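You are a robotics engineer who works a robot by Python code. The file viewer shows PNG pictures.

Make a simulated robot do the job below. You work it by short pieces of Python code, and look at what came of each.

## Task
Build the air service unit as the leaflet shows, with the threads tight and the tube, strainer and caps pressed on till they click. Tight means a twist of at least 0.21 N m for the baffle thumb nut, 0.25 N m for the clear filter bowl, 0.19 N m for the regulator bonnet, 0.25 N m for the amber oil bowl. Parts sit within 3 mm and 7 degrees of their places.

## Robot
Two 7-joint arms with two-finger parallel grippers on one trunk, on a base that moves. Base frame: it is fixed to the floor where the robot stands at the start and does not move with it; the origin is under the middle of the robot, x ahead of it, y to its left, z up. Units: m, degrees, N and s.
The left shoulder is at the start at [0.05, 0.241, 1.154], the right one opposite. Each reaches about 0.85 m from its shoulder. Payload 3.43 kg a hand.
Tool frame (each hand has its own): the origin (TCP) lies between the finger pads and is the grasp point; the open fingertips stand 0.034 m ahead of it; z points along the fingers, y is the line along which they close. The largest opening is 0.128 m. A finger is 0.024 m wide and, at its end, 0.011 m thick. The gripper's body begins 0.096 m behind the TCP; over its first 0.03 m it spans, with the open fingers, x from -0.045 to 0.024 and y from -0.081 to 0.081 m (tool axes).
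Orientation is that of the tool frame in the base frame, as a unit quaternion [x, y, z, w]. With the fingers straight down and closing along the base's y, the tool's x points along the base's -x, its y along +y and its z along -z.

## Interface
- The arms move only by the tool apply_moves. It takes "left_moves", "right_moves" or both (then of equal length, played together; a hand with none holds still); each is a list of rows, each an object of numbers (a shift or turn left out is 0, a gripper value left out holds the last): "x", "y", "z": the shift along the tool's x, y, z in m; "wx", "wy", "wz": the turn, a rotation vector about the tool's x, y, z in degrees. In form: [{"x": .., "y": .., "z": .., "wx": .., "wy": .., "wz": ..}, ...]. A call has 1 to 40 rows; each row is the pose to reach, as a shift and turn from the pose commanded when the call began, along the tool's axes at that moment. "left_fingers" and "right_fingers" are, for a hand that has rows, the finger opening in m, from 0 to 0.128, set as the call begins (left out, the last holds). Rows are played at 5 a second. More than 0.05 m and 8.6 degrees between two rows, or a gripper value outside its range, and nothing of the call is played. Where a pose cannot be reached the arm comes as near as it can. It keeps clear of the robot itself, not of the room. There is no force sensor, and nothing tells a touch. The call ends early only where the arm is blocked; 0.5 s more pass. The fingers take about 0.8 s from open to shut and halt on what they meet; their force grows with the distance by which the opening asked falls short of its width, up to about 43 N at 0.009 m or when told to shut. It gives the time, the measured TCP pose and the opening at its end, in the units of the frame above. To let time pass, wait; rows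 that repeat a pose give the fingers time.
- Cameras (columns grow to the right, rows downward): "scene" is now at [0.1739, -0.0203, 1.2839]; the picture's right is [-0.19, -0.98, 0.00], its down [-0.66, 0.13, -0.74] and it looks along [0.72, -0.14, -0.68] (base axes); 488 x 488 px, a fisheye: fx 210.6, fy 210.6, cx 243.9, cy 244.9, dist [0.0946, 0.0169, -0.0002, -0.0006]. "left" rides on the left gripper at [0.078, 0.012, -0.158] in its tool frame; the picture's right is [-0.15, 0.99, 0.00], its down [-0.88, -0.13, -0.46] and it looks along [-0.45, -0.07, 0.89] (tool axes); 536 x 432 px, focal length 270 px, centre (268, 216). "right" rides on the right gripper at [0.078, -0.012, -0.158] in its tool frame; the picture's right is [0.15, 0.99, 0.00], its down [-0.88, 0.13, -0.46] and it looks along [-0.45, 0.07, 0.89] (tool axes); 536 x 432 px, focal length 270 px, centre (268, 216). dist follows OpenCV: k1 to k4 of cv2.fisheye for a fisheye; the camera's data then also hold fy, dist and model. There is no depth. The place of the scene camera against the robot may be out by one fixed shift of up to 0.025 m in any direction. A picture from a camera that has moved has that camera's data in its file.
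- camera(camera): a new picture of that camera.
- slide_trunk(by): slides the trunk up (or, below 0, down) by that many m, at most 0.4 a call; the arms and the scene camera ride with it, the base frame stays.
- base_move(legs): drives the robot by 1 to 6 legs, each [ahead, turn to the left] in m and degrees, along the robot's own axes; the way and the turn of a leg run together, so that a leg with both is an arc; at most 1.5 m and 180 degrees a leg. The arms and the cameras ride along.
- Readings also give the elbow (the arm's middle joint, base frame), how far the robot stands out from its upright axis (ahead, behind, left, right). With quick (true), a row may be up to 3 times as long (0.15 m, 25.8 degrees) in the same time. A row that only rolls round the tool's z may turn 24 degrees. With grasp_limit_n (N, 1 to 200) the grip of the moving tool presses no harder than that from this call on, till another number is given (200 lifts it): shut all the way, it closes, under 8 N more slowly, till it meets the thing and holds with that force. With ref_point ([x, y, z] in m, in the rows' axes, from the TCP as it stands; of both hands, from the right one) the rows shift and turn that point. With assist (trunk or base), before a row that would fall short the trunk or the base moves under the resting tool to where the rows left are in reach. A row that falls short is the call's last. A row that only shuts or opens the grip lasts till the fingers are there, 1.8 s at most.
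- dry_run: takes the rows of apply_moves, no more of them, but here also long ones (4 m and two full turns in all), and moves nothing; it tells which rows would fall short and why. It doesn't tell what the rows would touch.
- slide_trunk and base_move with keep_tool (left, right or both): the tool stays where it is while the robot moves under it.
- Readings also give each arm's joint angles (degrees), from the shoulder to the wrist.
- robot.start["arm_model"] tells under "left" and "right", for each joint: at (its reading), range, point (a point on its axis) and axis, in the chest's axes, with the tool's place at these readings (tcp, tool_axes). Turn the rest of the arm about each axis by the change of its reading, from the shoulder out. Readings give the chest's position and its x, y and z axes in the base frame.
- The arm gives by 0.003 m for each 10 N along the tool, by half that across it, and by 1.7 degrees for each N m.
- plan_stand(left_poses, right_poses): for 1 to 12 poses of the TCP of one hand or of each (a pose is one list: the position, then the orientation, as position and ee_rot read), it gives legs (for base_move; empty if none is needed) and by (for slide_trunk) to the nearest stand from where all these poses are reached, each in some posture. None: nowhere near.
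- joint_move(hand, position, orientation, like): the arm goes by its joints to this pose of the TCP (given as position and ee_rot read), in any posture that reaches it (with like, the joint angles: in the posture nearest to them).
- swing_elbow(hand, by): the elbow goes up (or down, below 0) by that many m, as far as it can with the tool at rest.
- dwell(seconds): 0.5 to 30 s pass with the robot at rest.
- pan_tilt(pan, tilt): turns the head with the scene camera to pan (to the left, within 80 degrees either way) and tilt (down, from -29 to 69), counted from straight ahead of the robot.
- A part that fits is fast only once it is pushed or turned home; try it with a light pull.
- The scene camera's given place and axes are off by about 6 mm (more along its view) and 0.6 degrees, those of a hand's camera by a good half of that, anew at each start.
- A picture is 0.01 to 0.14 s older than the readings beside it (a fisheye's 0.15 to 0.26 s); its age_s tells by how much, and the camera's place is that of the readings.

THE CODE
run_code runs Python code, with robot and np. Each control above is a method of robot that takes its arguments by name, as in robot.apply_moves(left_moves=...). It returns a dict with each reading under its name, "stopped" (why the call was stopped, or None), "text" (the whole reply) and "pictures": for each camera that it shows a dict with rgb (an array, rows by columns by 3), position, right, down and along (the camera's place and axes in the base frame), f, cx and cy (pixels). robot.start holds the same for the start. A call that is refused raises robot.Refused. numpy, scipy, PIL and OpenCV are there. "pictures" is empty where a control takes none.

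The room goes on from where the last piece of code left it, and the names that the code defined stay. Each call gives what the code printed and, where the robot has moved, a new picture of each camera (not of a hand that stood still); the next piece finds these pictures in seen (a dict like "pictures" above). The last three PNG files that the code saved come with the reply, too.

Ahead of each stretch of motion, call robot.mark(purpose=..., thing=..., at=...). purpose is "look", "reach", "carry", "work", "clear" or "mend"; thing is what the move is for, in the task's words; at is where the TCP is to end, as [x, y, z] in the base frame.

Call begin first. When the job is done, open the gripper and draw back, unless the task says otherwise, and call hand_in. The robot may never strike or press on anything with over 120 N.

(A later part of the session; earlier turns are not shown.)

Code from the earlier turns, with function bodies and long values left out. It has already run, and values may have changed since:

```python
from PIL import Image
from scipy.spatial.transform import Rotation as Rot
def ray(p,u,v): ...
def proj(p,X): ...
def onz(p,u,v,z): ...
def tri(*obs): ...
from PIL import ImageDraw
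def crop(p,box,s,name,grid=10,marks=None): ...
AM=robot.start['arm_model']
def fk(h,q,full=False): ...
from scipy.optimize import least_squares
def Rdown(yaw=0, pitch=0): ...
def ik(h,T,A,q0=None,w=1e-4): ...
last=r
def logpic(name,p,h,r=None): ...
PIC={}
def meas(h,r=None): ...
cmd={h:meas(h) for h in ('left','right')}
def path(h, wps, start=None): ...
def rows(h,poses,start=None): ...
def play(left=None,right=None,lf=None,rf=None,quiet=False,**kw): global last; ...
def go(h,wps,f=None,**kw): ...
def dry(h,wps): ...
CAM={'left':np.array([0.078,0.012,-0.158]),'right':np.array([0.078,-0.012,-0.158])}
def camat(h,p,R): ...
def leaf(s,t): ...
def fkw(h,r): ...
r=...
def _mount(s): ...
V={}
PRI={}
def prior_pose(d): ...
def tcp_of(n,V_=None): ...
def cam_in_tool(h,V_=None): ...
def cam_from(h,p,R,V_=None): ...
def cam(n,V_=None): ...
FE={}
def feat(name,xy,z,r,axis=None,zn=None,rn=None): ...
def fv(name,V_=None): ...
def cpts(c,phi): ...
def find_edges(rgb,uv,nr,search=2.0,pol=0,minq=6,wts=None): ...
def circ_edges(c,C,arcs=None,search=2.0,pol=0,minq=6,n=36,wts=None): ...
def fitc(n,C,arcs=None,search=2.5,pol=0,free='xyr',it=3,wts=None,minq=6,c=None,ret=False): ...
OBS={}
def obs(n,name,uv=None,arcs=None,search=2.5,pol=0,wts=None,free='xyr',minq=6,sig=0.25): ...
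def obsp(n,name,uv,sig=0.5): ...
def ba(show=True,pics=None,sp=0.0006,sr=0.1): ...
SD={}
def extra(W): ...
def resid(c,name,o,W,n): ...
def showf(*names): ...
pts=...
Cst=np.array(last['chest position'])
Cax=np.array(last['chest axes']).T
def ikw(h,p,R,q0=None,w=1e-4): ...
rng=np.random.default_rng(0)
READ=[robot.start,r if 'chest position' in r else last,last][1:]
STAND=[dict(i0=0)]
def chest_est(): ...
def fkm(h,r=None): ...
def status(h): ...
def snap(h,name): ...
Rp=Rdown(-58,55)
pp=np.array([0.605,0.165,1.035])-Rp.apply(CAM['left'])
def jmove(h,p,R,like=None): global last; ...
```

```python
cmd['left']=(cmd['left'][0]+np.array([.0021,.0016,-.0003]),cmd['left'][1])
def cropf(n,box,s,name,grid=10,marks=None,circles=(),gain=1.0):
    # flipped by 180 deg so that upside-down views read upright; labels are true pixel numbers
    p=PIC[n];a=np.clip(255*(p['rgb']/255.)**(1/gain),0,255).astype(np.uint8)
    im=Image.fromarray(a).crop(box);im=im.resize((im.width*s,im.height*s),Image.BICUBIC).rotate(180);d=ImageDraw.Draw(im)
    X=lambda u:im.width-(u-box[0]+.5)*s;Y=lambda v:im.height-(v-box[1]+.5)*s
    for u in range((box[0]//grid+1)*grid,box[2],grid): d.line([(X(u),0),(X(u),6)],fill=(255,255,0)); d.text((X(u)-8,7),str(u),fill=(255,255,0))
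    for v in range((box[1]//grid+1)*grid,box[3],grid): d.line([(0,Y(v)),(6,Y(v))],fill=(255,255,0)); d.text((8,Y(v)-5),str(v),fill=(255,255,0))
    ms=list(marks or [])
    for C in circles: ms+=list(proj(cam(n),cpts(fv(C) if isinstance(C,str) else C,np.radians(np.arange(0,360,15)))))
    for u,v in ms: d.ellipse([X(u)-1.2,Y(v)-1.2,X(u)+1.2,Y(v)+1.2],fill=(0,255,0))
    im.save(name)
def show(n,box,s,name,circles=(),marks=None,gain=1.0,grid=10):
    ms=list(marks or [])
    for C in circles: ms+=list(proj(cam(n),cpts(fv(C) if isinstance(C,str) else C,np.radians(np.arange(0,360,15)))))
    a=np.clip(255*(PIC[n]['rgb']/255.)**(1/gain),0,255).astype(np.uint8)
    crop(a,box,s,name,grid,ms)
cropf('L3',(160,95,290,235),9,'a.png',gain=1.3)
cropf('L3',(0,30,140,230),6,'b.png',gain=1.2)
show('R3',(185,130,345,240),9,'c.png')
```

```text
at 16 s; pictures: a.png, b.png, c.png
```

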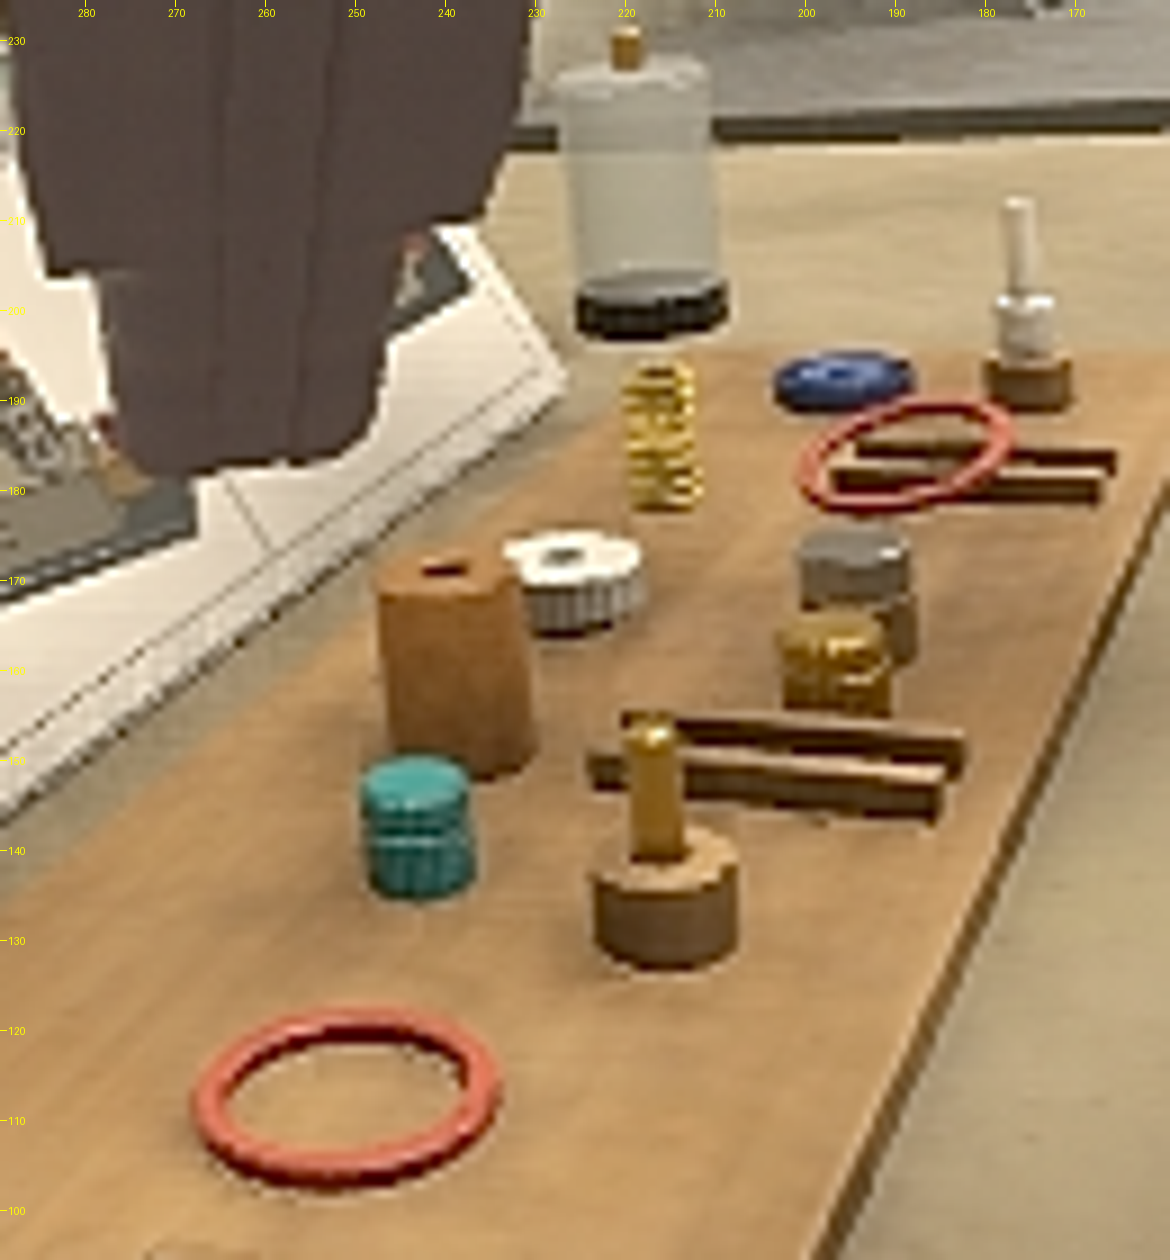

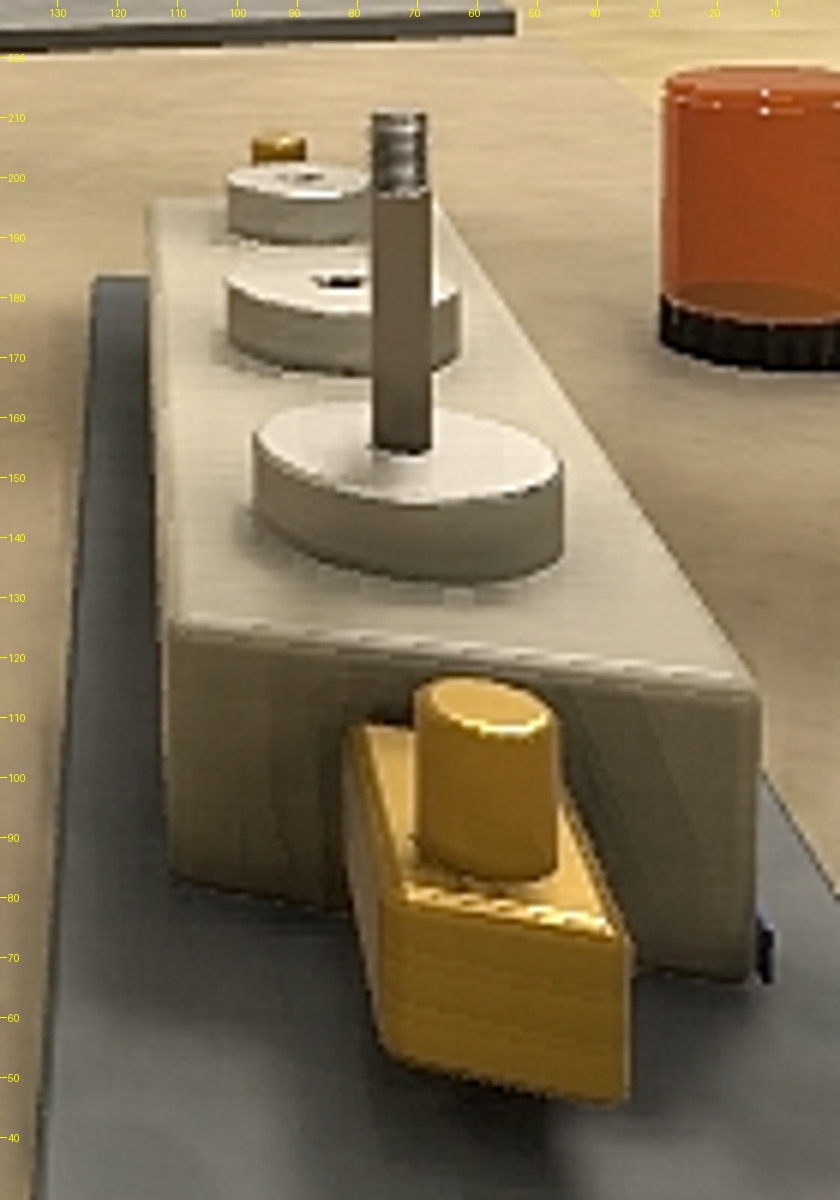

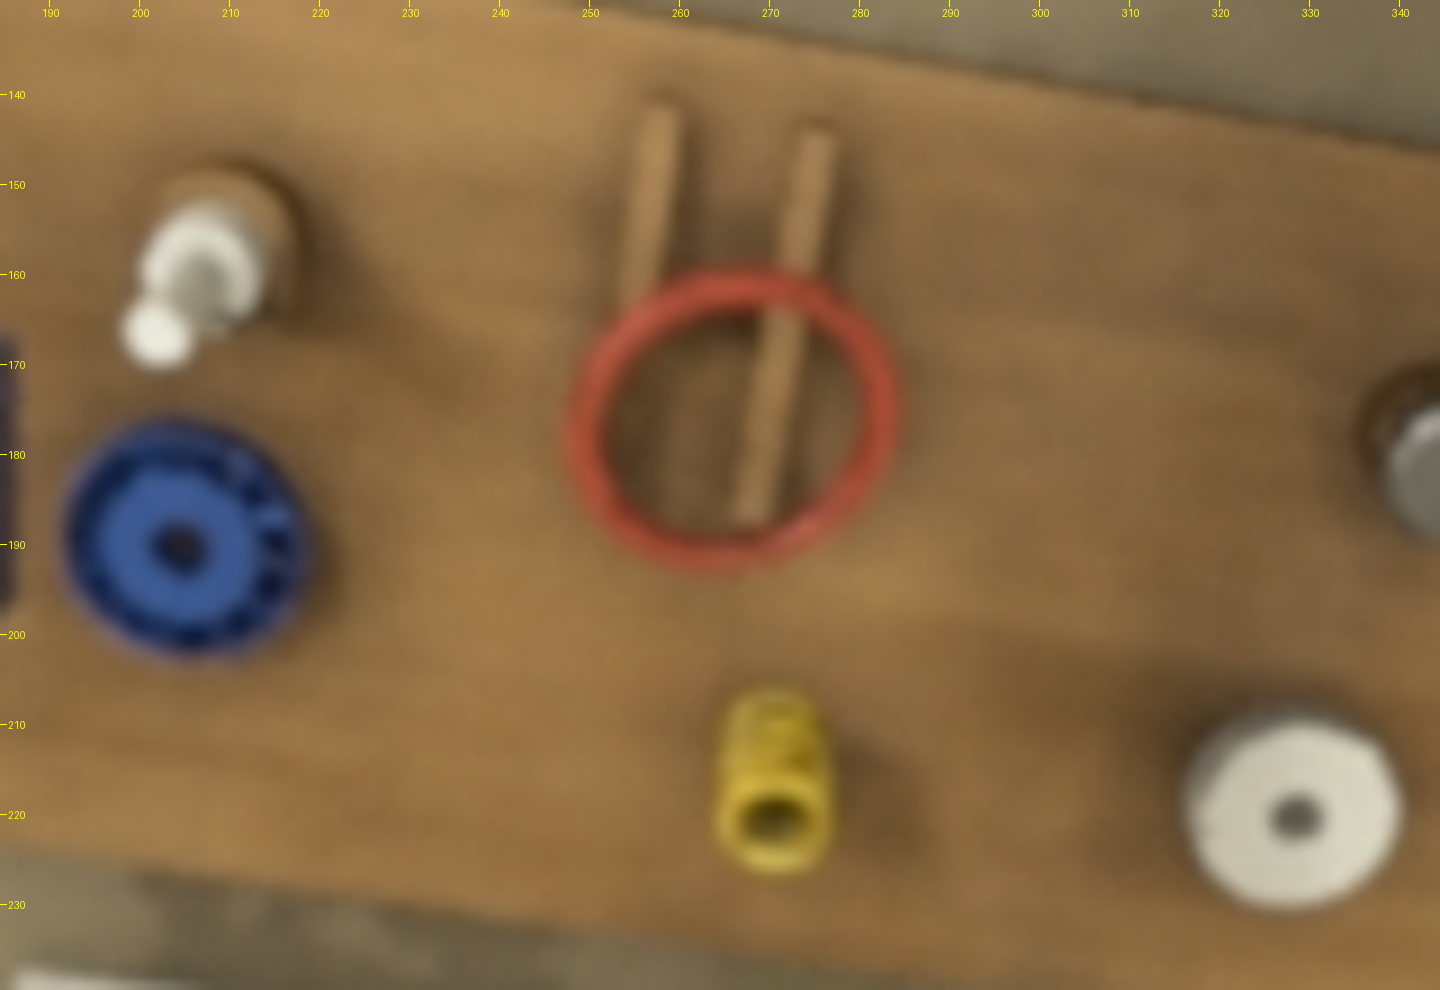

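```python
feat('nut',(0.775,-0.29),0.872,0.0145);feat('pin',(0.715,-0.16),0.89,0.003)
for k,uv in dict(elem=(240.1,171.2),strain=(243.5,147.7),nut=(226.7,172.7),seat=(194.7,173.8),drain=(197.2,164.7),pin=(217.1,153.7),spring=(216.5,193.2),blue=(195.8,193.2),tube=(176.4,212.1),stud=(73,210),reg=(82.8,182.7),oil=(89.5,200),nipR=(93,206.5),nipL=(58.7,112.2)).items(): obsp('L3',k,uv,0.4)
for k,uv in dict(tube=(202.1,166.5),blue=(204.5,190.4),spring=(270.7,220.8),nut=(328.6,220.4)).items(): obsp('R3',k,uv,0.4)
obsp('R1','nut',(293,228.3),.4);obsp('L1','pin',(222.5,176),.4)
for k in [k for k in OBS if k[1] in('ringL','dia')]: del OBS[k]
obs('R3','oil',(377.5,31.7),pol=-1);obs('R3','reg',(468,50),pol=-1)
def showf(*names):
    for n in names or FE: print(n,(fv(n)*1000).round(1),'sd',[round(float(SD.get(k,0)),1) for k in FE[n]])
def showcal():
    for h in ('left','right'): print(h,[(k,round(float(V[h+k]*1000),1),round(float(SD.get(h+k,0)),1)) for k in ('_tx','_ty','_tz','_rx','_ry','_rz','_f')])
print(ba(False));showcal();showf()
show('R3',(330,150,536,270),7,'a.png',circles=['seat','drain','strain','pin','cap1','nut'])
show('R3',(270,0,536,100),5,'b.png',circles=['oil','reg','nipR','fil'])
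cropf('L3',(230,0,400,110),8,'c.png',circles=['cap1','cap2'])
```

```text
R3 oil [ 562.5 -306.3  915.9   15.6] d [ 0.9 -0.3  0.   0.2] n 36 rms 0.11
R3 reg [ 564.8 -216.1  915.9   19.5] d [ 0.7 -0.1  0.   0.1] n 28 rms 0.23
29.05692824000264
left [('_tx', 3.7, 1.6), ('_ty', 1.9, 1.8), ('_tz', -0.9, 1.9), ('_rx', 3.2, 2.9), ('_ry', -0.8, 2.5), ('_rz', -2.9, 2.5), ('_f', 999.7, 1.9)]
right [('_tx', 2.3, 1.7), ('_ty', -2.0, 2.1), ('_tz', -2.0, 1.9), ('_rx', -0.6, 3.1), ('_ry', -6.5, 3.0), ('_rz', 2.4, 2.8), ('_f', 999.7, 1.9)]
oil [ 559.5 -306.8  918.1   15.5] sd [1.3, 1.8, 1.8, 0.1]
reg [ 561.9 -216.8  917.7   19.4] sd [1.3, 1.8, 1.8, 0.1]
fil [ 564.4 -126.9  917.3   19.2] sd [1.3, 1.7, 2.0, 0.1]
stud [ 564.4 -126.9  970.2    3.5] sd [1.3, 1.7, 1.8, 0.0]
nipR [ 557.  -376.8  911.7    6. ] sd [1.3, 2.0, 2.0, 0.0]
nipL [566.1 -57.5 911.8   6. ] sd [1.4, 1.8, 1.9, 0.0]
tube [ 710.3 -461.1  910.4    3.5] sd [1.3, 2.2, 2.2, 0.0]
blue [ 758.7 -465.9  864.9   17. ] sd [1.4, 2.2, 2.3, 0.0]
ringL [ 728.3 -385.3  863.5   23. ] sd [3.1, 3.4, 4.0, 0.0]
spring [ 779.5 -371.3  889.4    8. ] sd [1.3, 2.0, 2.1, 0.0]
seat [ 715.  -281.7  878.7    9. ] sd [1.3, 2.0, 2.1, 0.0]
drain [ 711.  -244.7  875.6    9. ] sd [1.3, 1.9, 2.0, 0.0]
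elem [ 773.8 -220.1  892.6   12. ] sd [1.3, 1.9, 2.0, 0.0]
strain [ 762.  -171.5  873.6    8. ] sd [1.3, 1.9, 2.0, 0.0]
cap1 [725.5 -15.7 871.9  10. ] sd [1.6, 1.9, 2.7, 0.0]
dia [729.3  43.  867.9  18. ] sd [3.1, 3.3, 3.8, 0.0]
cap2 [779.1  39.1 879.   10. ] sd [0.0, 0.0, 0.0, 0.0]
nut [ 776.4 -288.5  872.1   14.5] sd [1.3, 1.9, 2.1, 0.0]
pin [ 717.8 -161.3  890.4    3. ] sd [1.3, 1.9, 2.0, 0.0]
at 16 s; pictures: a.png, b.png, c.png
```

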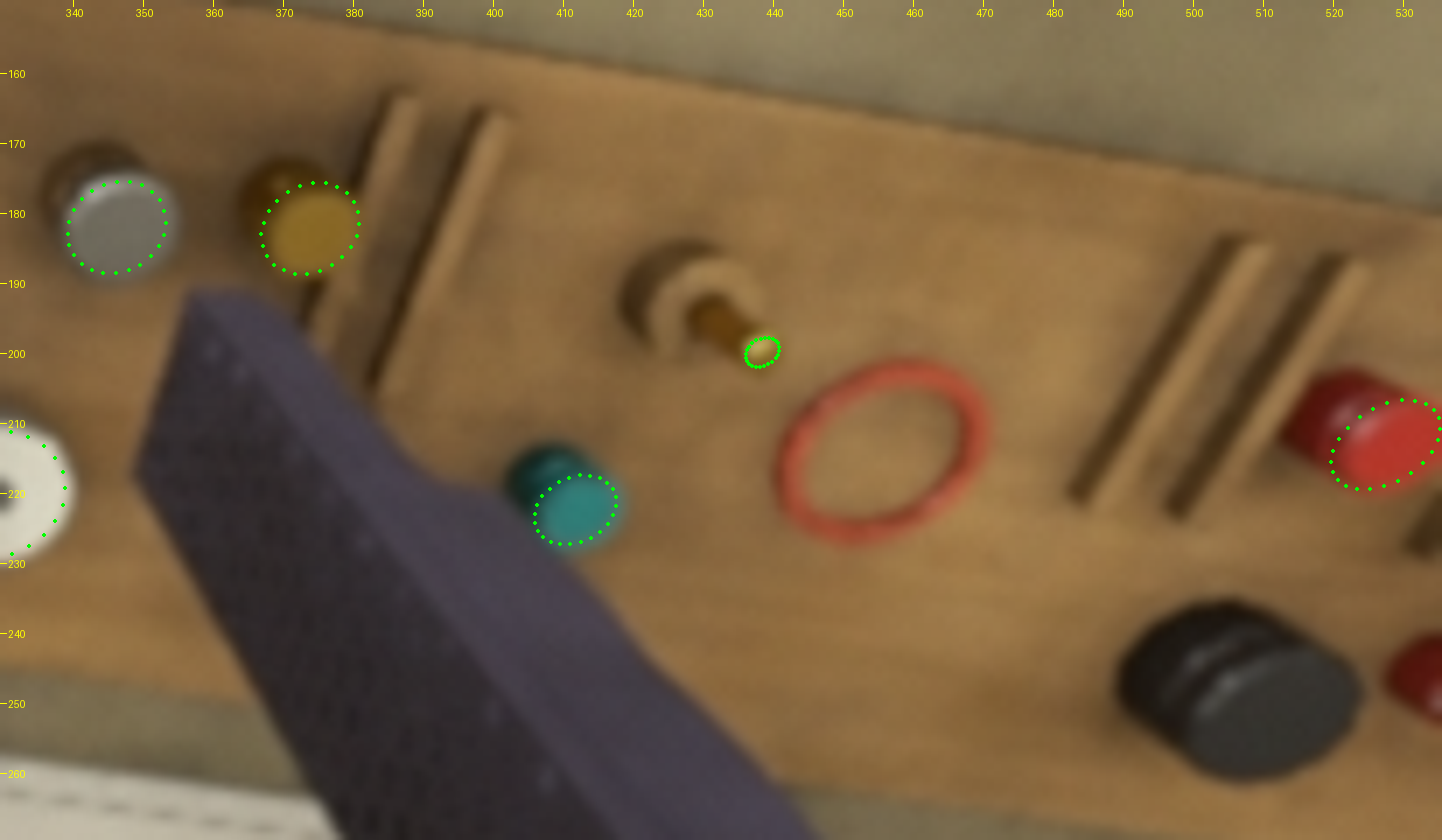

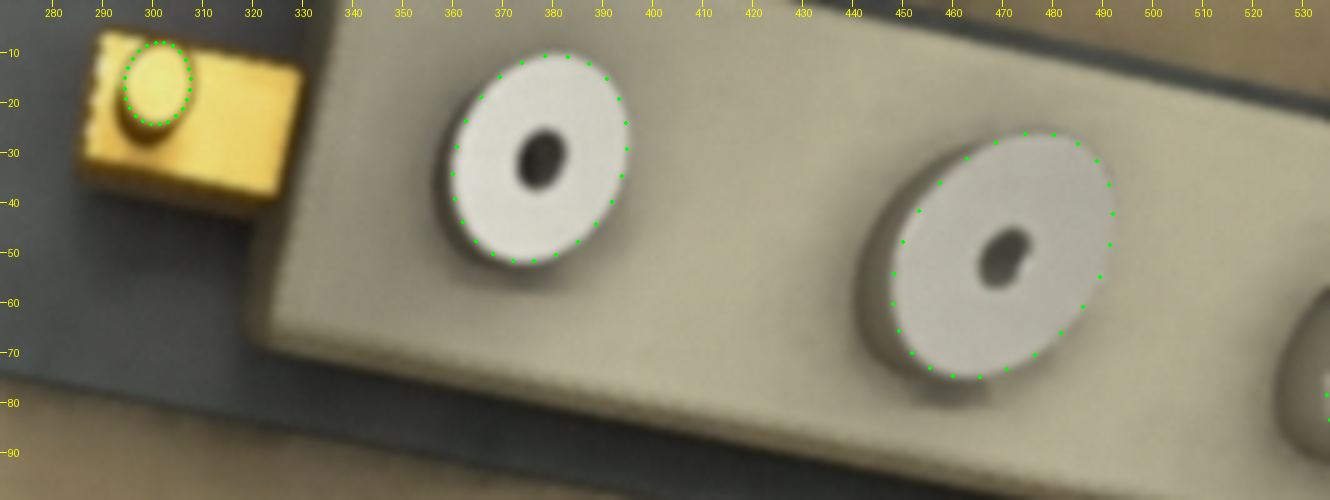

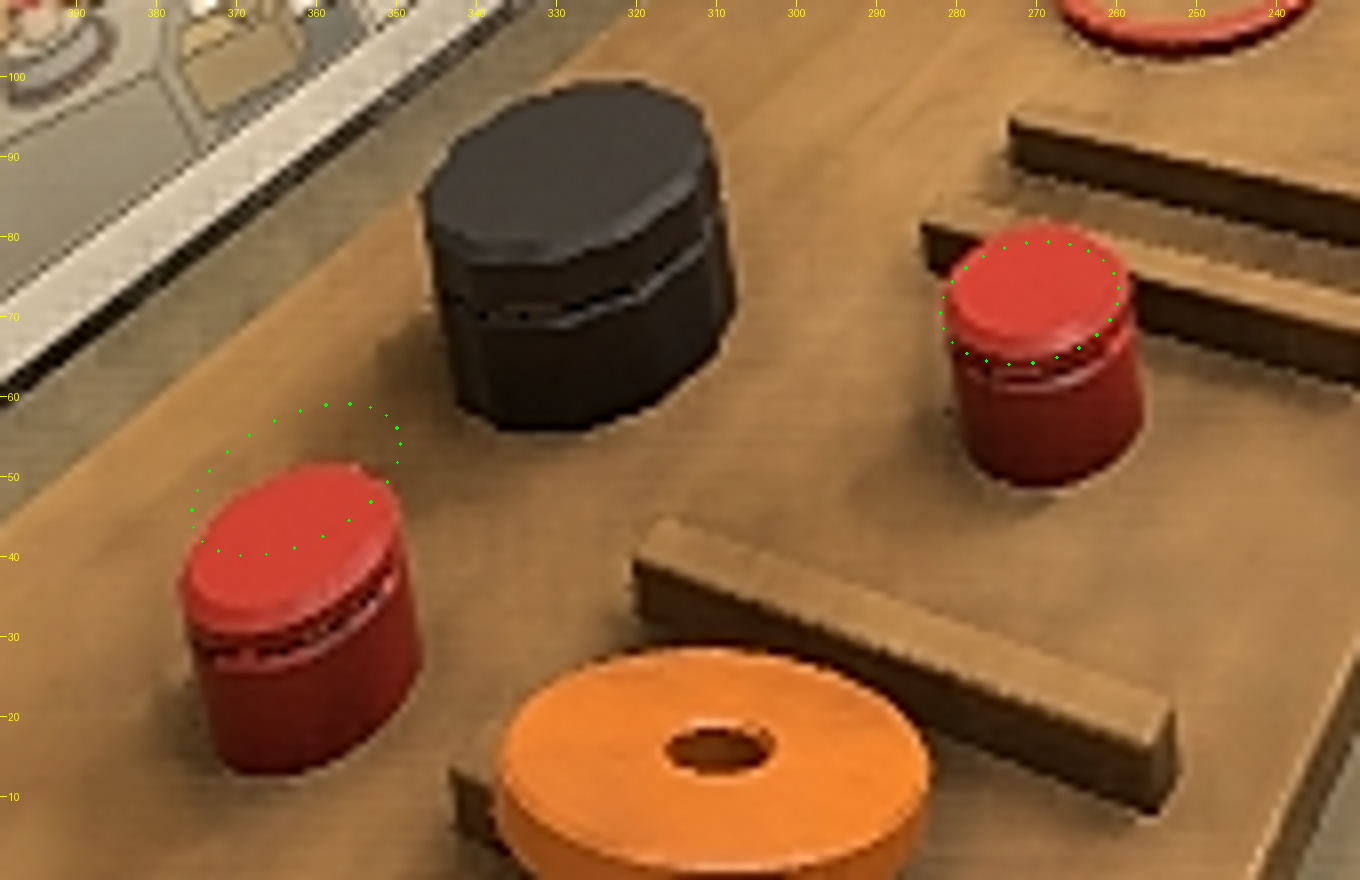

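```python
I3=Rot.identity()
def tcam(h,n=None):
    c=cam_from(h,np.zeros(3),I3)
    if n: c['rgb']=PIC[n]['rgb']
    return c
def fpts(w): return [[x,s*w/2,z] for s in (-1,1) for x in (.012,-.012) for z in (0.034,0.02,0,-0.02,-0.04)]
def two(n,boxes,s,name,marks,gain=1.5):
    ims=[]
    for b in boxes:
        show(n,b,s,name,marks=marks,gain=gain);ims.append(Image.open(name).copy())
    im=Image.new('RGB',(sum(i.width for i in ims),max(i.height for i in ims)));x=0
    for i in ims: im.paste(i,(x,0));x+=i.width
    im.save(name)
two('L1',[(130,180,200,280),(335,160,405,260)],10,'a.png',list(proj(tcam('left'),fpts(.128))))
two('R3',[(130,155,200,255),(335,180,405,280)],10,'b.png',list(proj(tcam('right'),fpts(.128))))
show('L3',(205,170,315,300),8,'c.png',marks=list(proj(tcam('left'),fpts(0))),gain=2)
```

```text
at 16 s; pictures: a.png, b.png, c.png
```

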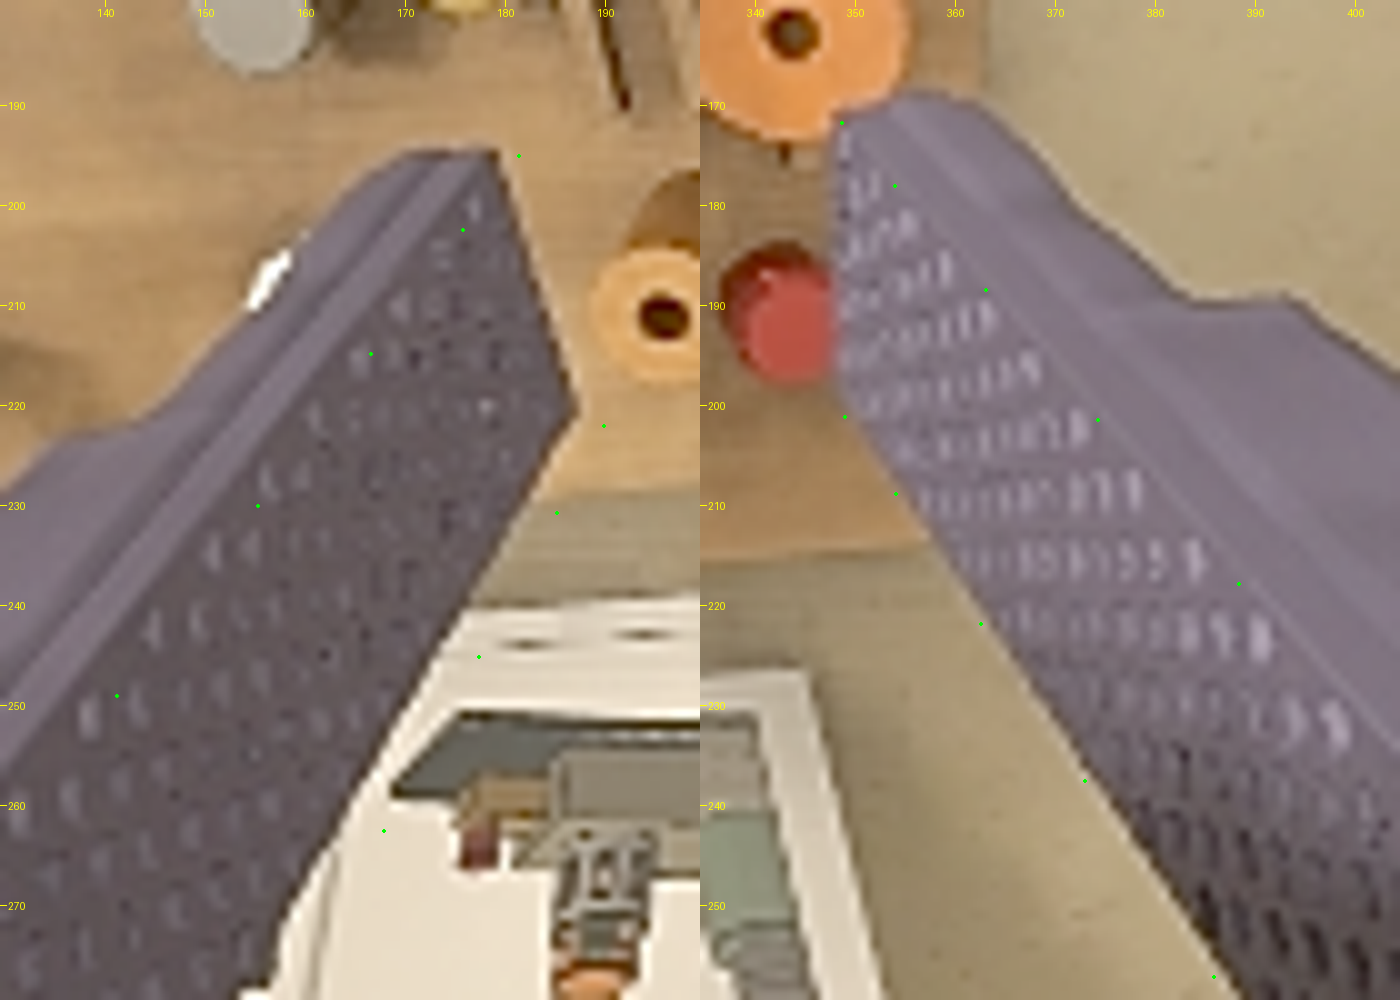

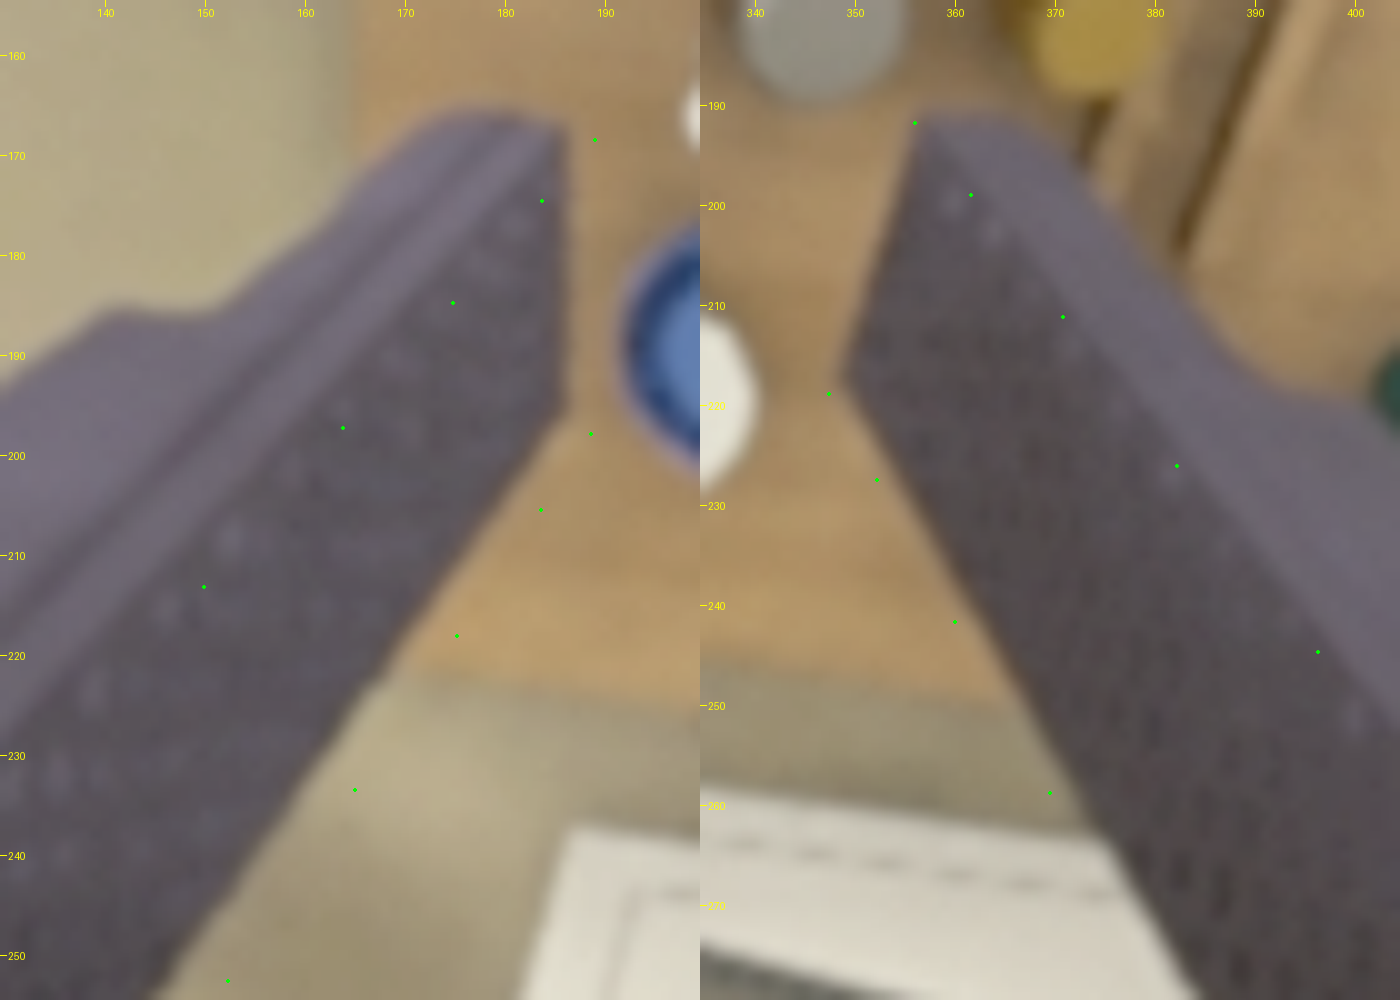

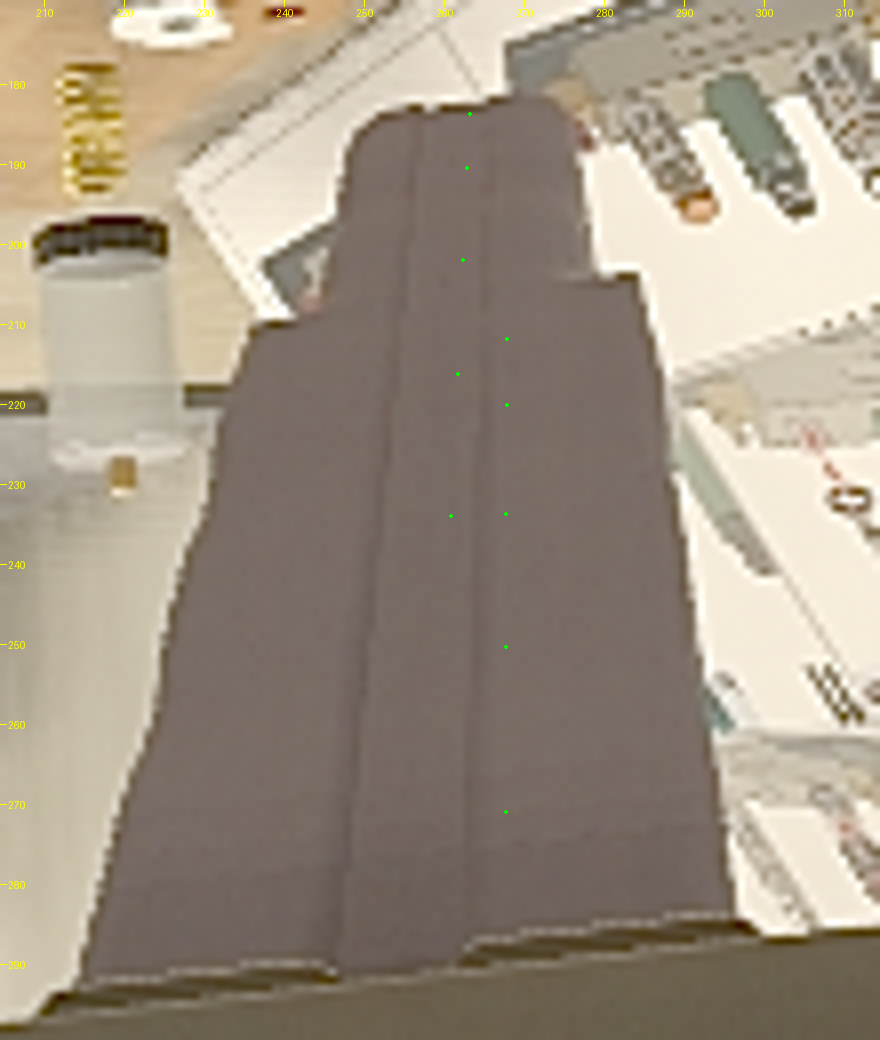

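```python
def multi(items,s,name,gain=1.5,grid=5):
    ims=[]
    for n,(u,v),r in items:
        show(n,(int(u-r),int(v-r),int(u+r),int(v+r)),s,name,gain=gain,grid=grid,marks=[(u,v)]);ims.append(Image.open(name).copy())
    k=min(4,len(ims));W_,H_=ims[0].size
    im=Image.new('RGB',(k*W_,H_*((len(ims)+k-1)//k)))
    for i,a in enumerate(ims): im.paste(a,((i%k)*W_,(i//k)*H_))
    im.save(name)
multi([('L1',x,15) for x in [(66,332),(143.5,324),(350,302),(441,292.5)]]+[('R1',x,15) for x in [(88,287),(180,296),(388,318.5),(468,328.5)]],12,'a.png',2)
```

```text
at 16 s; pictures: a.png
```

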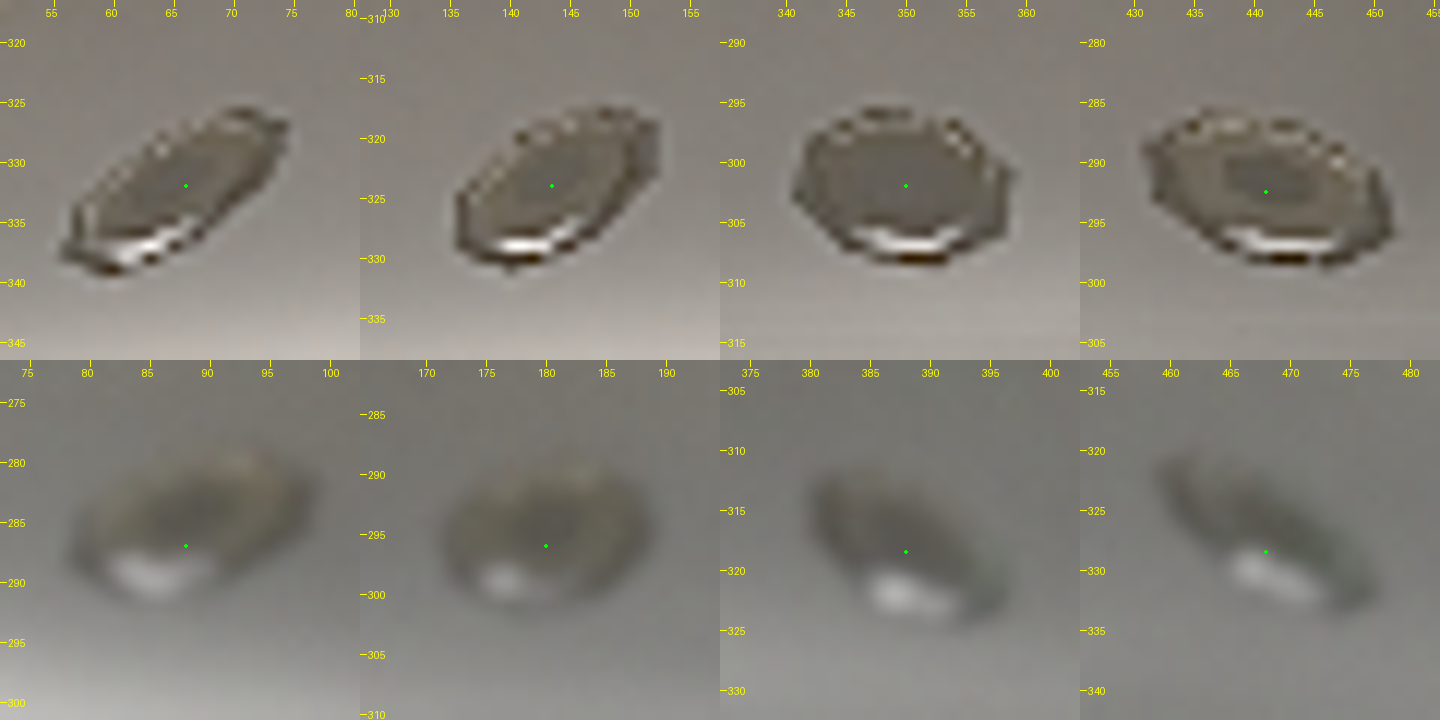

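```python
GP=dict(gtz=(0.034,0.0005),ghw=(0.012,0.0005),gxc=(0,0.0004),ggap=(0,0.0004),sx=(0.024,0.003),sz=(-0.105,0.02),sy1=(0.05,0.03),sy2=(0.03,0.03))
for k,v in GP.items(): V[k]=v[0];PRI[k]=v
FOB=[('left',.1279,-1,1,(179,194.6)),('left',.1279,-1,-1,(187.2,220.5)),('left',.1279,1,1,(347.8,170.8)),('left',.1279,1,-1,(347.8,199.6)),('left',None,0,1,(261.9,182.3)),
('right',.128,-1,1,(186.3,166.8)),('right',.128,-1,-1,(186.5,195.8)),('right',.128,1,1,(356.2,190.8)),('right',.128,1,-1,(348.3,217.3))]
SOB={'left':[(65.3,332.3),(143.9,324.1),(349.8,302.1),(441.2,292.1)],'right':[(88.5,285.6),(180.1,295.4),(388.3,318.3),(468.2,326.8)]}
def extra(W):
    c={h:cam_from(h,np.zeros(3),I3,W) for h in SOB};o=[]
    for h,w,sy,sx,uv in FOB: o+=list((proj(c[h],[W['gxc']+sx*W['ghw'],sy*((w or 0)/2+W['ggap']),W['gtz']])-uv)/0.4)
    for h in SOB: o+=list(((proj(c[h],[[W['sx'],y,W['sz']] for y in (-W['sy1'],-W['sy2'],W['sy2'],W['sy1'])])-SOB[h])/0.5).ravel())
    return np.array(o)
def ba(show=True,pics=None,sp=0.0006,sr=0.1):
    keys=set(GP)
    O={k:o for k,o in OBS.items() if pics is None or k[0] in pics}
    for (n,name),o in O.items():
        h=PIC[n]['h'];keys|=set(FE[name] if o[0]!='p' else FE[name][:3])
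        m=PIC[n].get('same',n)
        for k in 'xyz':
            for t,s in (('_t',PIC[n].get('sp',sp)),('_r',np.radians(PIC[n].get('sr',sr)))):
                keys|={m+t+k,h+t+k};V.setdefault(m+t+k,0.);PRI[m+t+k]=(0,s)
        keys.add(h+'_f')
    keys=sorted(keys);pk=[k for k in keys if k in PRI];ki={k:i for i,k in enumerate(keys)}
    OL=list(O.items());names=sorted({n for n,_ in O})
    campar={n:[a+t+k for a in (PIC[n].get('same',n),PIC[n]['h']) for t in('_t','_r') for k in 'xyz']+[PIC[n]['h']+'_f'] for n in names}
    def blocks(W):
        cs={n:cam(n,W) for n in names};return cs,[resid(cs[n],name,o,W,n) for (n,name),o in OL]
    def mk(x): W=dict(V);W.update(zip(keys,x/1000));return W
    def f(x):
        W=mk(x);return np.concatenate(blocks(W)[1]+[[(W[k]-PRI[k][0])/PRI[k][1] for k in pk],extra(W)])
    def jac(x):
        W=mk(x);cs,B=blocks(W);off=np.r_[0,np.cumsum([len(b) for b in B])];e0=extra(W);J=np.zeros((off[-1]+len(pk)+len(e0),len(keys)));eps=1e-6
        for n in names:
            idx=[i for i,((m,_),_o) in enumerate(OL) if m==n]
            for k in campar[n]:
                W[k]+=eps;c=cam(n,W);W[k]-=eps
                for i in idx: J[off[i]:off[i+1],ki[k]]=(resid(c,OL[i][0][1],OL[i][1],W,n)-B[i])/eps/1000
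        for i,((n,name),o) in enumerate(OL):
            for k in FE[name]:
                if k in ki: W[k]+=eps;J[off[i]:off[i+1],ki[k]]=(resid(cs[n],name,o,W,n)-B[i])/eps/1000;W[k]-=eps
        for i,k in enumerate(pk): J[off[-1]+i,ki[k]]=1/PRI[k][1]/1000
        for k in keys:
            if k in GP or k.startswith(('left_','right_')): W[k]+=eps;J[off[-1]+len(pk):,ki[k]]=(extra(W)-e0)/eps/1000;W[k]-=eps
        return J
    x=np.array([V[k] for k in keys])*1000
    for it in range(8):
        r_=f(x);J=jac(x);w=1/np.sqrt(1+(r_/2)**2);H=J.T@(J*w[:,None])+1e-5*np.eye(len(x));dx=-np.linalg.solve(H,J.T@(w*r_));x=x+dx
        if np.abs(dx).max()<0.01: break
    V.update(zip(keys,x/1000));SD.update(zip(keys,np.sqrt(np.diag(np.linalg.inv(H)))))
    if show:
        showcal()
        for (k,o),b in zip(OL,blocks(V)[1]):
            e=np.sqrt((b**2).mean())*o[-1]
            if e>0.5: print('  big',k,round(e,2))
    return (f(x)**2).sum()/2
for k,uv in dict(seat=(346.6,182.4),drain=(374,182.7),strain=(412.3,222.7),pin=(438.2,199.9),cap1=(527.7,213.7),nipR=(301.2,16.2)).items(): obsp('R3',k,uv,0.4)
obsp('L3','cap1',(269.7,74),.4);obsp('L3','cap2',(363,42.3),.4);obsp('R1','cap2',(438.8,250.3),.7);obsp('L1','cap2',(344.2,192.6),.7)
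feat('dia',(0.729,0.043),0.868,0.018)
obsp('L3','dia',(309.6,15.7),.4);obsp('L1','dia',(343.7,162.5),.4);obsp('R1','dia',(449.8,229.5),.4);obsp('L0','dia',(296.7,273.8))
print(ba());print(extra(V).round(1));print({k:round(V[k]*1000,1) for k in GP});showf()
```

```text
left [('_tx', 2.7, 0.6), ('_ty', 3.3, 0.3), ('_tz', -1.5, 0.9), ('_rx', 3.6, 1.9), ('_ry', -1.6, 1.3), ('_rz', -2.6, 1.1), ('_f', 1000.6, 1.6)]
right [('_tx', 1.1, 0.6), ('_ty', -1.3, 0.3), ('_tz', -1.4, 0.9), ('_rx', -1.7, 2.0), ('_ry', -5.3, 1.3), ('_rz', 2.7, 1.1), ('_f', 999.3, 1.6)]
  big ('R1', 'nipL') 0.84
  big ('R1', 'drain') 0.55
  big ('R0', 'stud') 0.98
  big ('L0', 'drain') 0.54
  big ('L0', 'cap1') 0.57
41.66318090777142
[-0.2 -0.9  0.4  0.3 -0.2 -0.3  0.8 -0.6 -1.   1.1  0.7  0.6 -0.3  0.2
  0.2 -0.3 -1.2 -0.   0.1  0.1  0.  -0.3  0.1 -0.1 -0.1  0.5 -0.1 -0.4
  0.1  0.1  0.1 -0.1  0.   0.3]
{'gtz': np.float64(33.8), 'ghw': np.float64(11.7), 'gxc': np.float64(0.2), 'ggap': np.float64(0.6), 'sx': np.float64(23.3), 'sz': np.float64(-104.1), 'sy1': np.float64(53.7), 'sy2': np.float64(29.5)}
oil [ 560.6 -305.8  918.7   15.5] sd [0.6, 0.4, 0.8, 0.1]
reg [ 562.9 -215.8  918.3   19.4] sd [0.6, 0.4, 0.8, 0.1]
fil [ 565.5 -126.   917.9   19.2] sd [0.6, 0.5, 1.0, 0.1]
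stud [ 565.5 -126.   971.     3.5] sd [0.6, 0.5, 0.8, 0.0]
nipR [ 558.  -375.6  912.5    6. ] sd [0.7, 0.6, 0.9, 0.0]
nipL [567.2 -56.7 912.6   6. ] sd [0.7, 0.6, 0.8, 0.0]
tube [ 710.9 -459.5  911.3    3.5] sd [0.8, 0.8, 1.2, 0.0]
blue [ 759.2 -464.3  865.9   17. ] sd [0.9, 0.9, 1.4, 0.0]
ringL [ 728.3 -385.3  863.5   23. ] sd [3.1, 3.4, 4.0, 0.0]
spring [ 780.1 -369.9  890.3    8. ] sd [0.8, 0.7, 1.2, 0.0]
seat [ 715.8 -280.1  879.9    9. ] sd [0.7, 0.6, 1.0, 0.0]
drain [ 712.  -243.4  876.7    9. ] sd [0.7, 0.6, 0.9, 0.0]
elem [ 774.5 -219.   893.6   12. ] sd [0.8, 0.8, 1.0, 0.0]
strain [ 762.6 -170.   875.     8. ] sd [0.7, 0.6, 0.9, 0.0]
cap1 [725.9 -15.7 874.4  10. ] sd [0.7, 0.6, 0.8, 0.0]
dia [727.7  43.2 870.4  18. ] sd [0.7, 0.7, 0.9, 0.0]
cap2 [780.5  41.7 874.7  10. ] sd [1.0, 0.9, 1.1, 0.0]
nut [ 777.  -287.2  873.1   14.5] sd [0.8, 0.7, 1.1, 0.0]
pin [ 718.7 -160.4  891.2    3. ] sd [0.7, 0.6, 0.8, 0.0]
at 16 s; pictures: none, as the robot has not moved
```

```python
def tpts(T,phi):
    Rr=Rot.from_rotvec([T[3],T[4],0]);return T[:3]+Rr.apply(np.stack([np.cos(phi),np.sin(phi),0*phi],1))*T[5]
def fit_torus(cams,T,free=range(7),search=2.0,arcs=None,it=4,prior=None,minq=4):
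    T=np.array(T,float);free=list(free);sc=np.array([1e3,1e3,1e3,50,50,1e3,1e3])
    for k in range(it):
        D=[]
        for ci,c in enumerate(cams):
            a=arcs[ci] if arcs and arcs[ci] else [(0,352)]
            phi=np.radians(np.concatenate([np.arange(x,y+.1,7.5) for x,y in a]))
            X=tpts(T,phi);uv=proj(c,X);t=proj(c,tpts(T,phi+.01))-proj(c,tpts(T,phi-.01));nr=np.stack([t[:,1],-t[:,0]],1);nr/=np.linalg.norm(nr,axis=1)[:,None]
            rp=c['f']/((X-c['position'])@c['along'])
            im=c['rgb'].astype(float);red=(im[...,0]-im[...,1])/(im[...,0]+im[...,1]+30)*200;red=np.repeat(red[...,None],3,2)
            for s in (1,-1):
                e,ok=find_edges(red,uv+s*nr*(rp*T[6])[:,None],s*nr,search if k<2 else 1.25,-1,minq)
                D.append((c,phi[ok],e[ok],s*nr[ok],rp[ok]))
        def f(x):
            U=T.copy();U[free]=x/sc[free]
            o=[((proj(c,tpts(U,phi))-e)*nr).sum(1)+rp*U[6] for c,phi,e,nr,rp in D if len(phi)>1]
            return np.concatenate(o)
        s=least_squares(f,T[free]*sc[free],loss='cauchy',f_scale=0.4);T[free]=s.x/sc[free]
    print('torus c',(T[:3]*1000).round(1),'tilt deg',np.degrees(T[3:5]).round(1),'R,r',(T[5:]*1000).round(2),'n',len(s.fun),'med',np.median(np.abs(s.fun)).round(2))
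    return T
X,_=tri((cam('L1'),259.8,181.3),(cam('L3'),251.2,112.8),(cam('R3'),455.5,213.5));print(X,_)
Ts=fit_torus([cam('L1'),cam('L3'),cam('R3')],[*X,0,0,0.018,0.0017])
X,_=tri((cam('L1'),103,191.8),(cam('L3'),189,184),(cam('R3'),266,176),(cam('R1'),251,198.8));print(X,_)
Tl=fit_torus([cam('L1'),cam('L3'),cam('R3'),cam('R1')],[*X,np.radians(-6),np.radians(14),0.022,0.0017])
ph=np.radians(np.arange(0,360,15))
show('R3',(235,130,300,205),10,'a.png',marks=list(proj(cam('R3'),tpts(Tl,ph))))
cropf('L3',(160,165,225,205),14,'b.png',marks=list(proj(cam('L3'),tpts(Tl,ph))),gain=1.3)
print((tpts(Tl,np.radians(np.arange(0,360,30)))*1000).round(1))
# rails
print(tri((cam('R3'),258.2,141.7),(cam('L1'),86.8,168.5),(cam('L3'),166,184.7)),tri((cam('R3'),275.3,144.7),(cam('L1'),98.3,167.5),(cam('L3'),167.7,181.3)),tri((cam('R3'),267.7,187.3),(cam('L1'),109.3,199.2),(cam('L3'),196.7,182.7)))
```

```text
[ 0.7466 -0.1029  0.8598] [0.0003, 0.0009, 0.0006]
torus c [ 747.5 -103.1  860.2] tilt deg [-0.1 -0.4] R,r [18.49  2.68] n 277 med 0.14
[ 0.7271 -0.3842  0.8671] [0.0006, 0.0004, 0.0006, 0.0003]
torus c [ 727.6 -383.6  868.1] tilt deg [-14.2   9.2] R,r [22.14  3.39] n 352 med 0.26
[[ 749.5 -384.   864.6]
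 [ 746.4 -373.2  862.4]
 [ 738.2 -365.2  861.7]
 [ 727.2 -362.1  862.7]
 [ 716.3 -364.8  865.2]
 [ 708.5 -372.4  868.5]
 [ 705.8 -383.1  871.6]
 [ 708.9 -393.9  873.9]
 [ 717.1 -401.9  874.6]
 [ 728.1 -405.   873.5]
 [ 738.9 -402.4  871.1]
 [ 746.8 -394.7  867.8]]
(array([ 0.6839, -0.3991,  0.864 ]), [0.0008, 0.0013, 0.0008]) (array([ 0.6846, -0.3776,  0.8638]), [0.0003, 0.0006, 0.0003]) (array([ 0.7428, -0.3796,  0.8656]), [0.0004, 0.0007, 0.0005])
at 16 s; pictures: a.png, b.png
```

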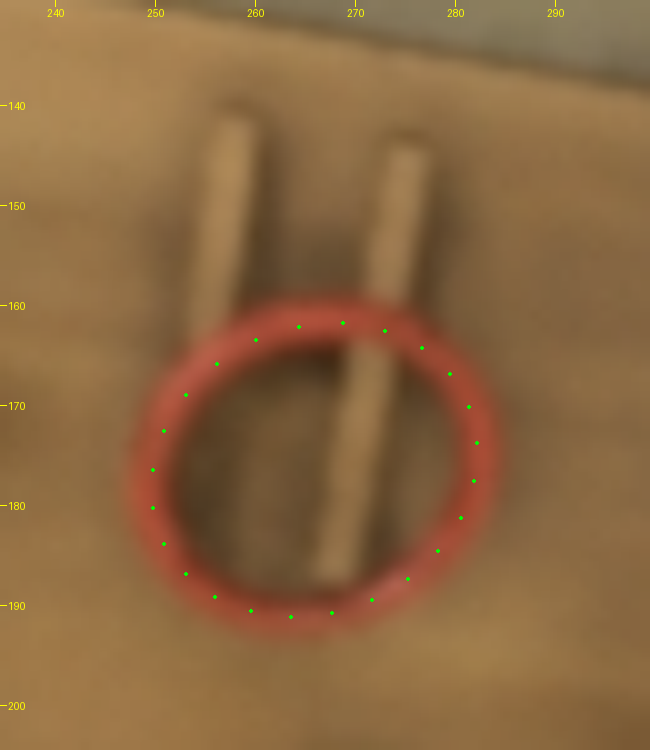

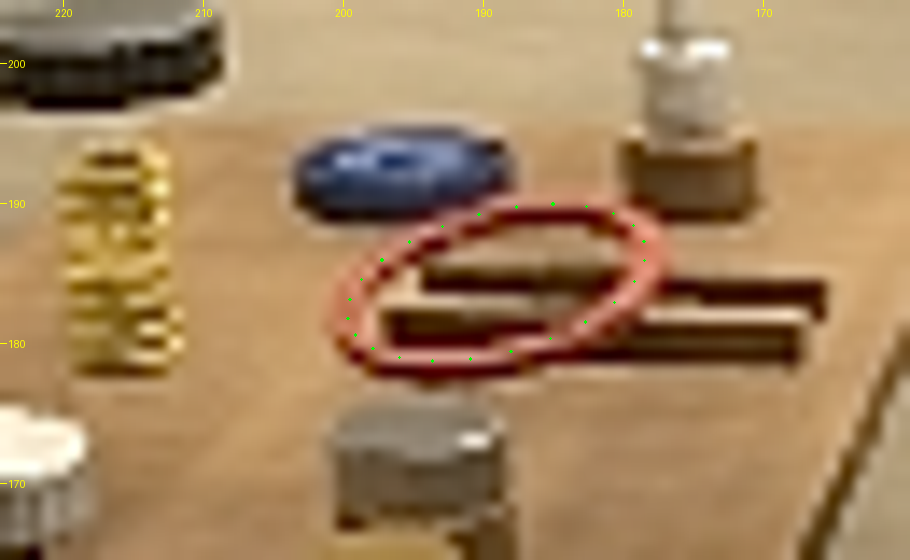

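```python
def frame_on(normal,yaw):
    # fingers against the normal, least turn away from Rdown(yaw)
    n=np.array(normal)/np.linalg.norm(normal);ax=np.cross([0,0,1.],n);a=np.arcsin(np.linalg.norm(ax))
    return Rot.from_rotvec(ax/max(np.linalg.norm(ax),1e-9)*a)*Rdown(yaw)
nl=Rot.from_rotvec([Tl[3],Tl[4],0]).apply([0,0,1]);print(nl)
Rg=frame_on(nl,55);pg=Tl[:3]+nl*(0.034-0.0025);ph_=pg+nl*0.03
dry('right',[(ph_,Rg)])
robot.mark(purpose='reach',thing='large O-ring',at=pg.round(3).tolist())
go('right',[(ph_+nl*0.02,Rg),(ph_,Rg,0.1)],f=0.058)
snap('right','R4');snap('left','L4');PIC['L4']['same']='L3';PIC['L4']['p0'],PIC['L4']['R0']=PIC['L3']['p0'],PIC['L3']['R0']
show('R4',(190,110,350,240),8,'a.png',marks=list(proj(cam('R4'),tpts(Tl,ph))))
```

```text
[0.15811069 0.24367838 0.95688132]
every row is in reach
right t 17.9 cmd [ 0.7374 -0.3686  0.927 ] read-cmd [ 0.9 -0.9  0.5] [ 0.23 -0.1   0.04] fk-cmd [0.6 0.1 2.1] [ 0.13 -0.17 -0.  ] w 0.0578 j [93.9, 35.3, -96.3, 79.4, 90.2, -102.9, -10.6] cz 1.1558
at 18 s; pictures: scene, right, a.png
```

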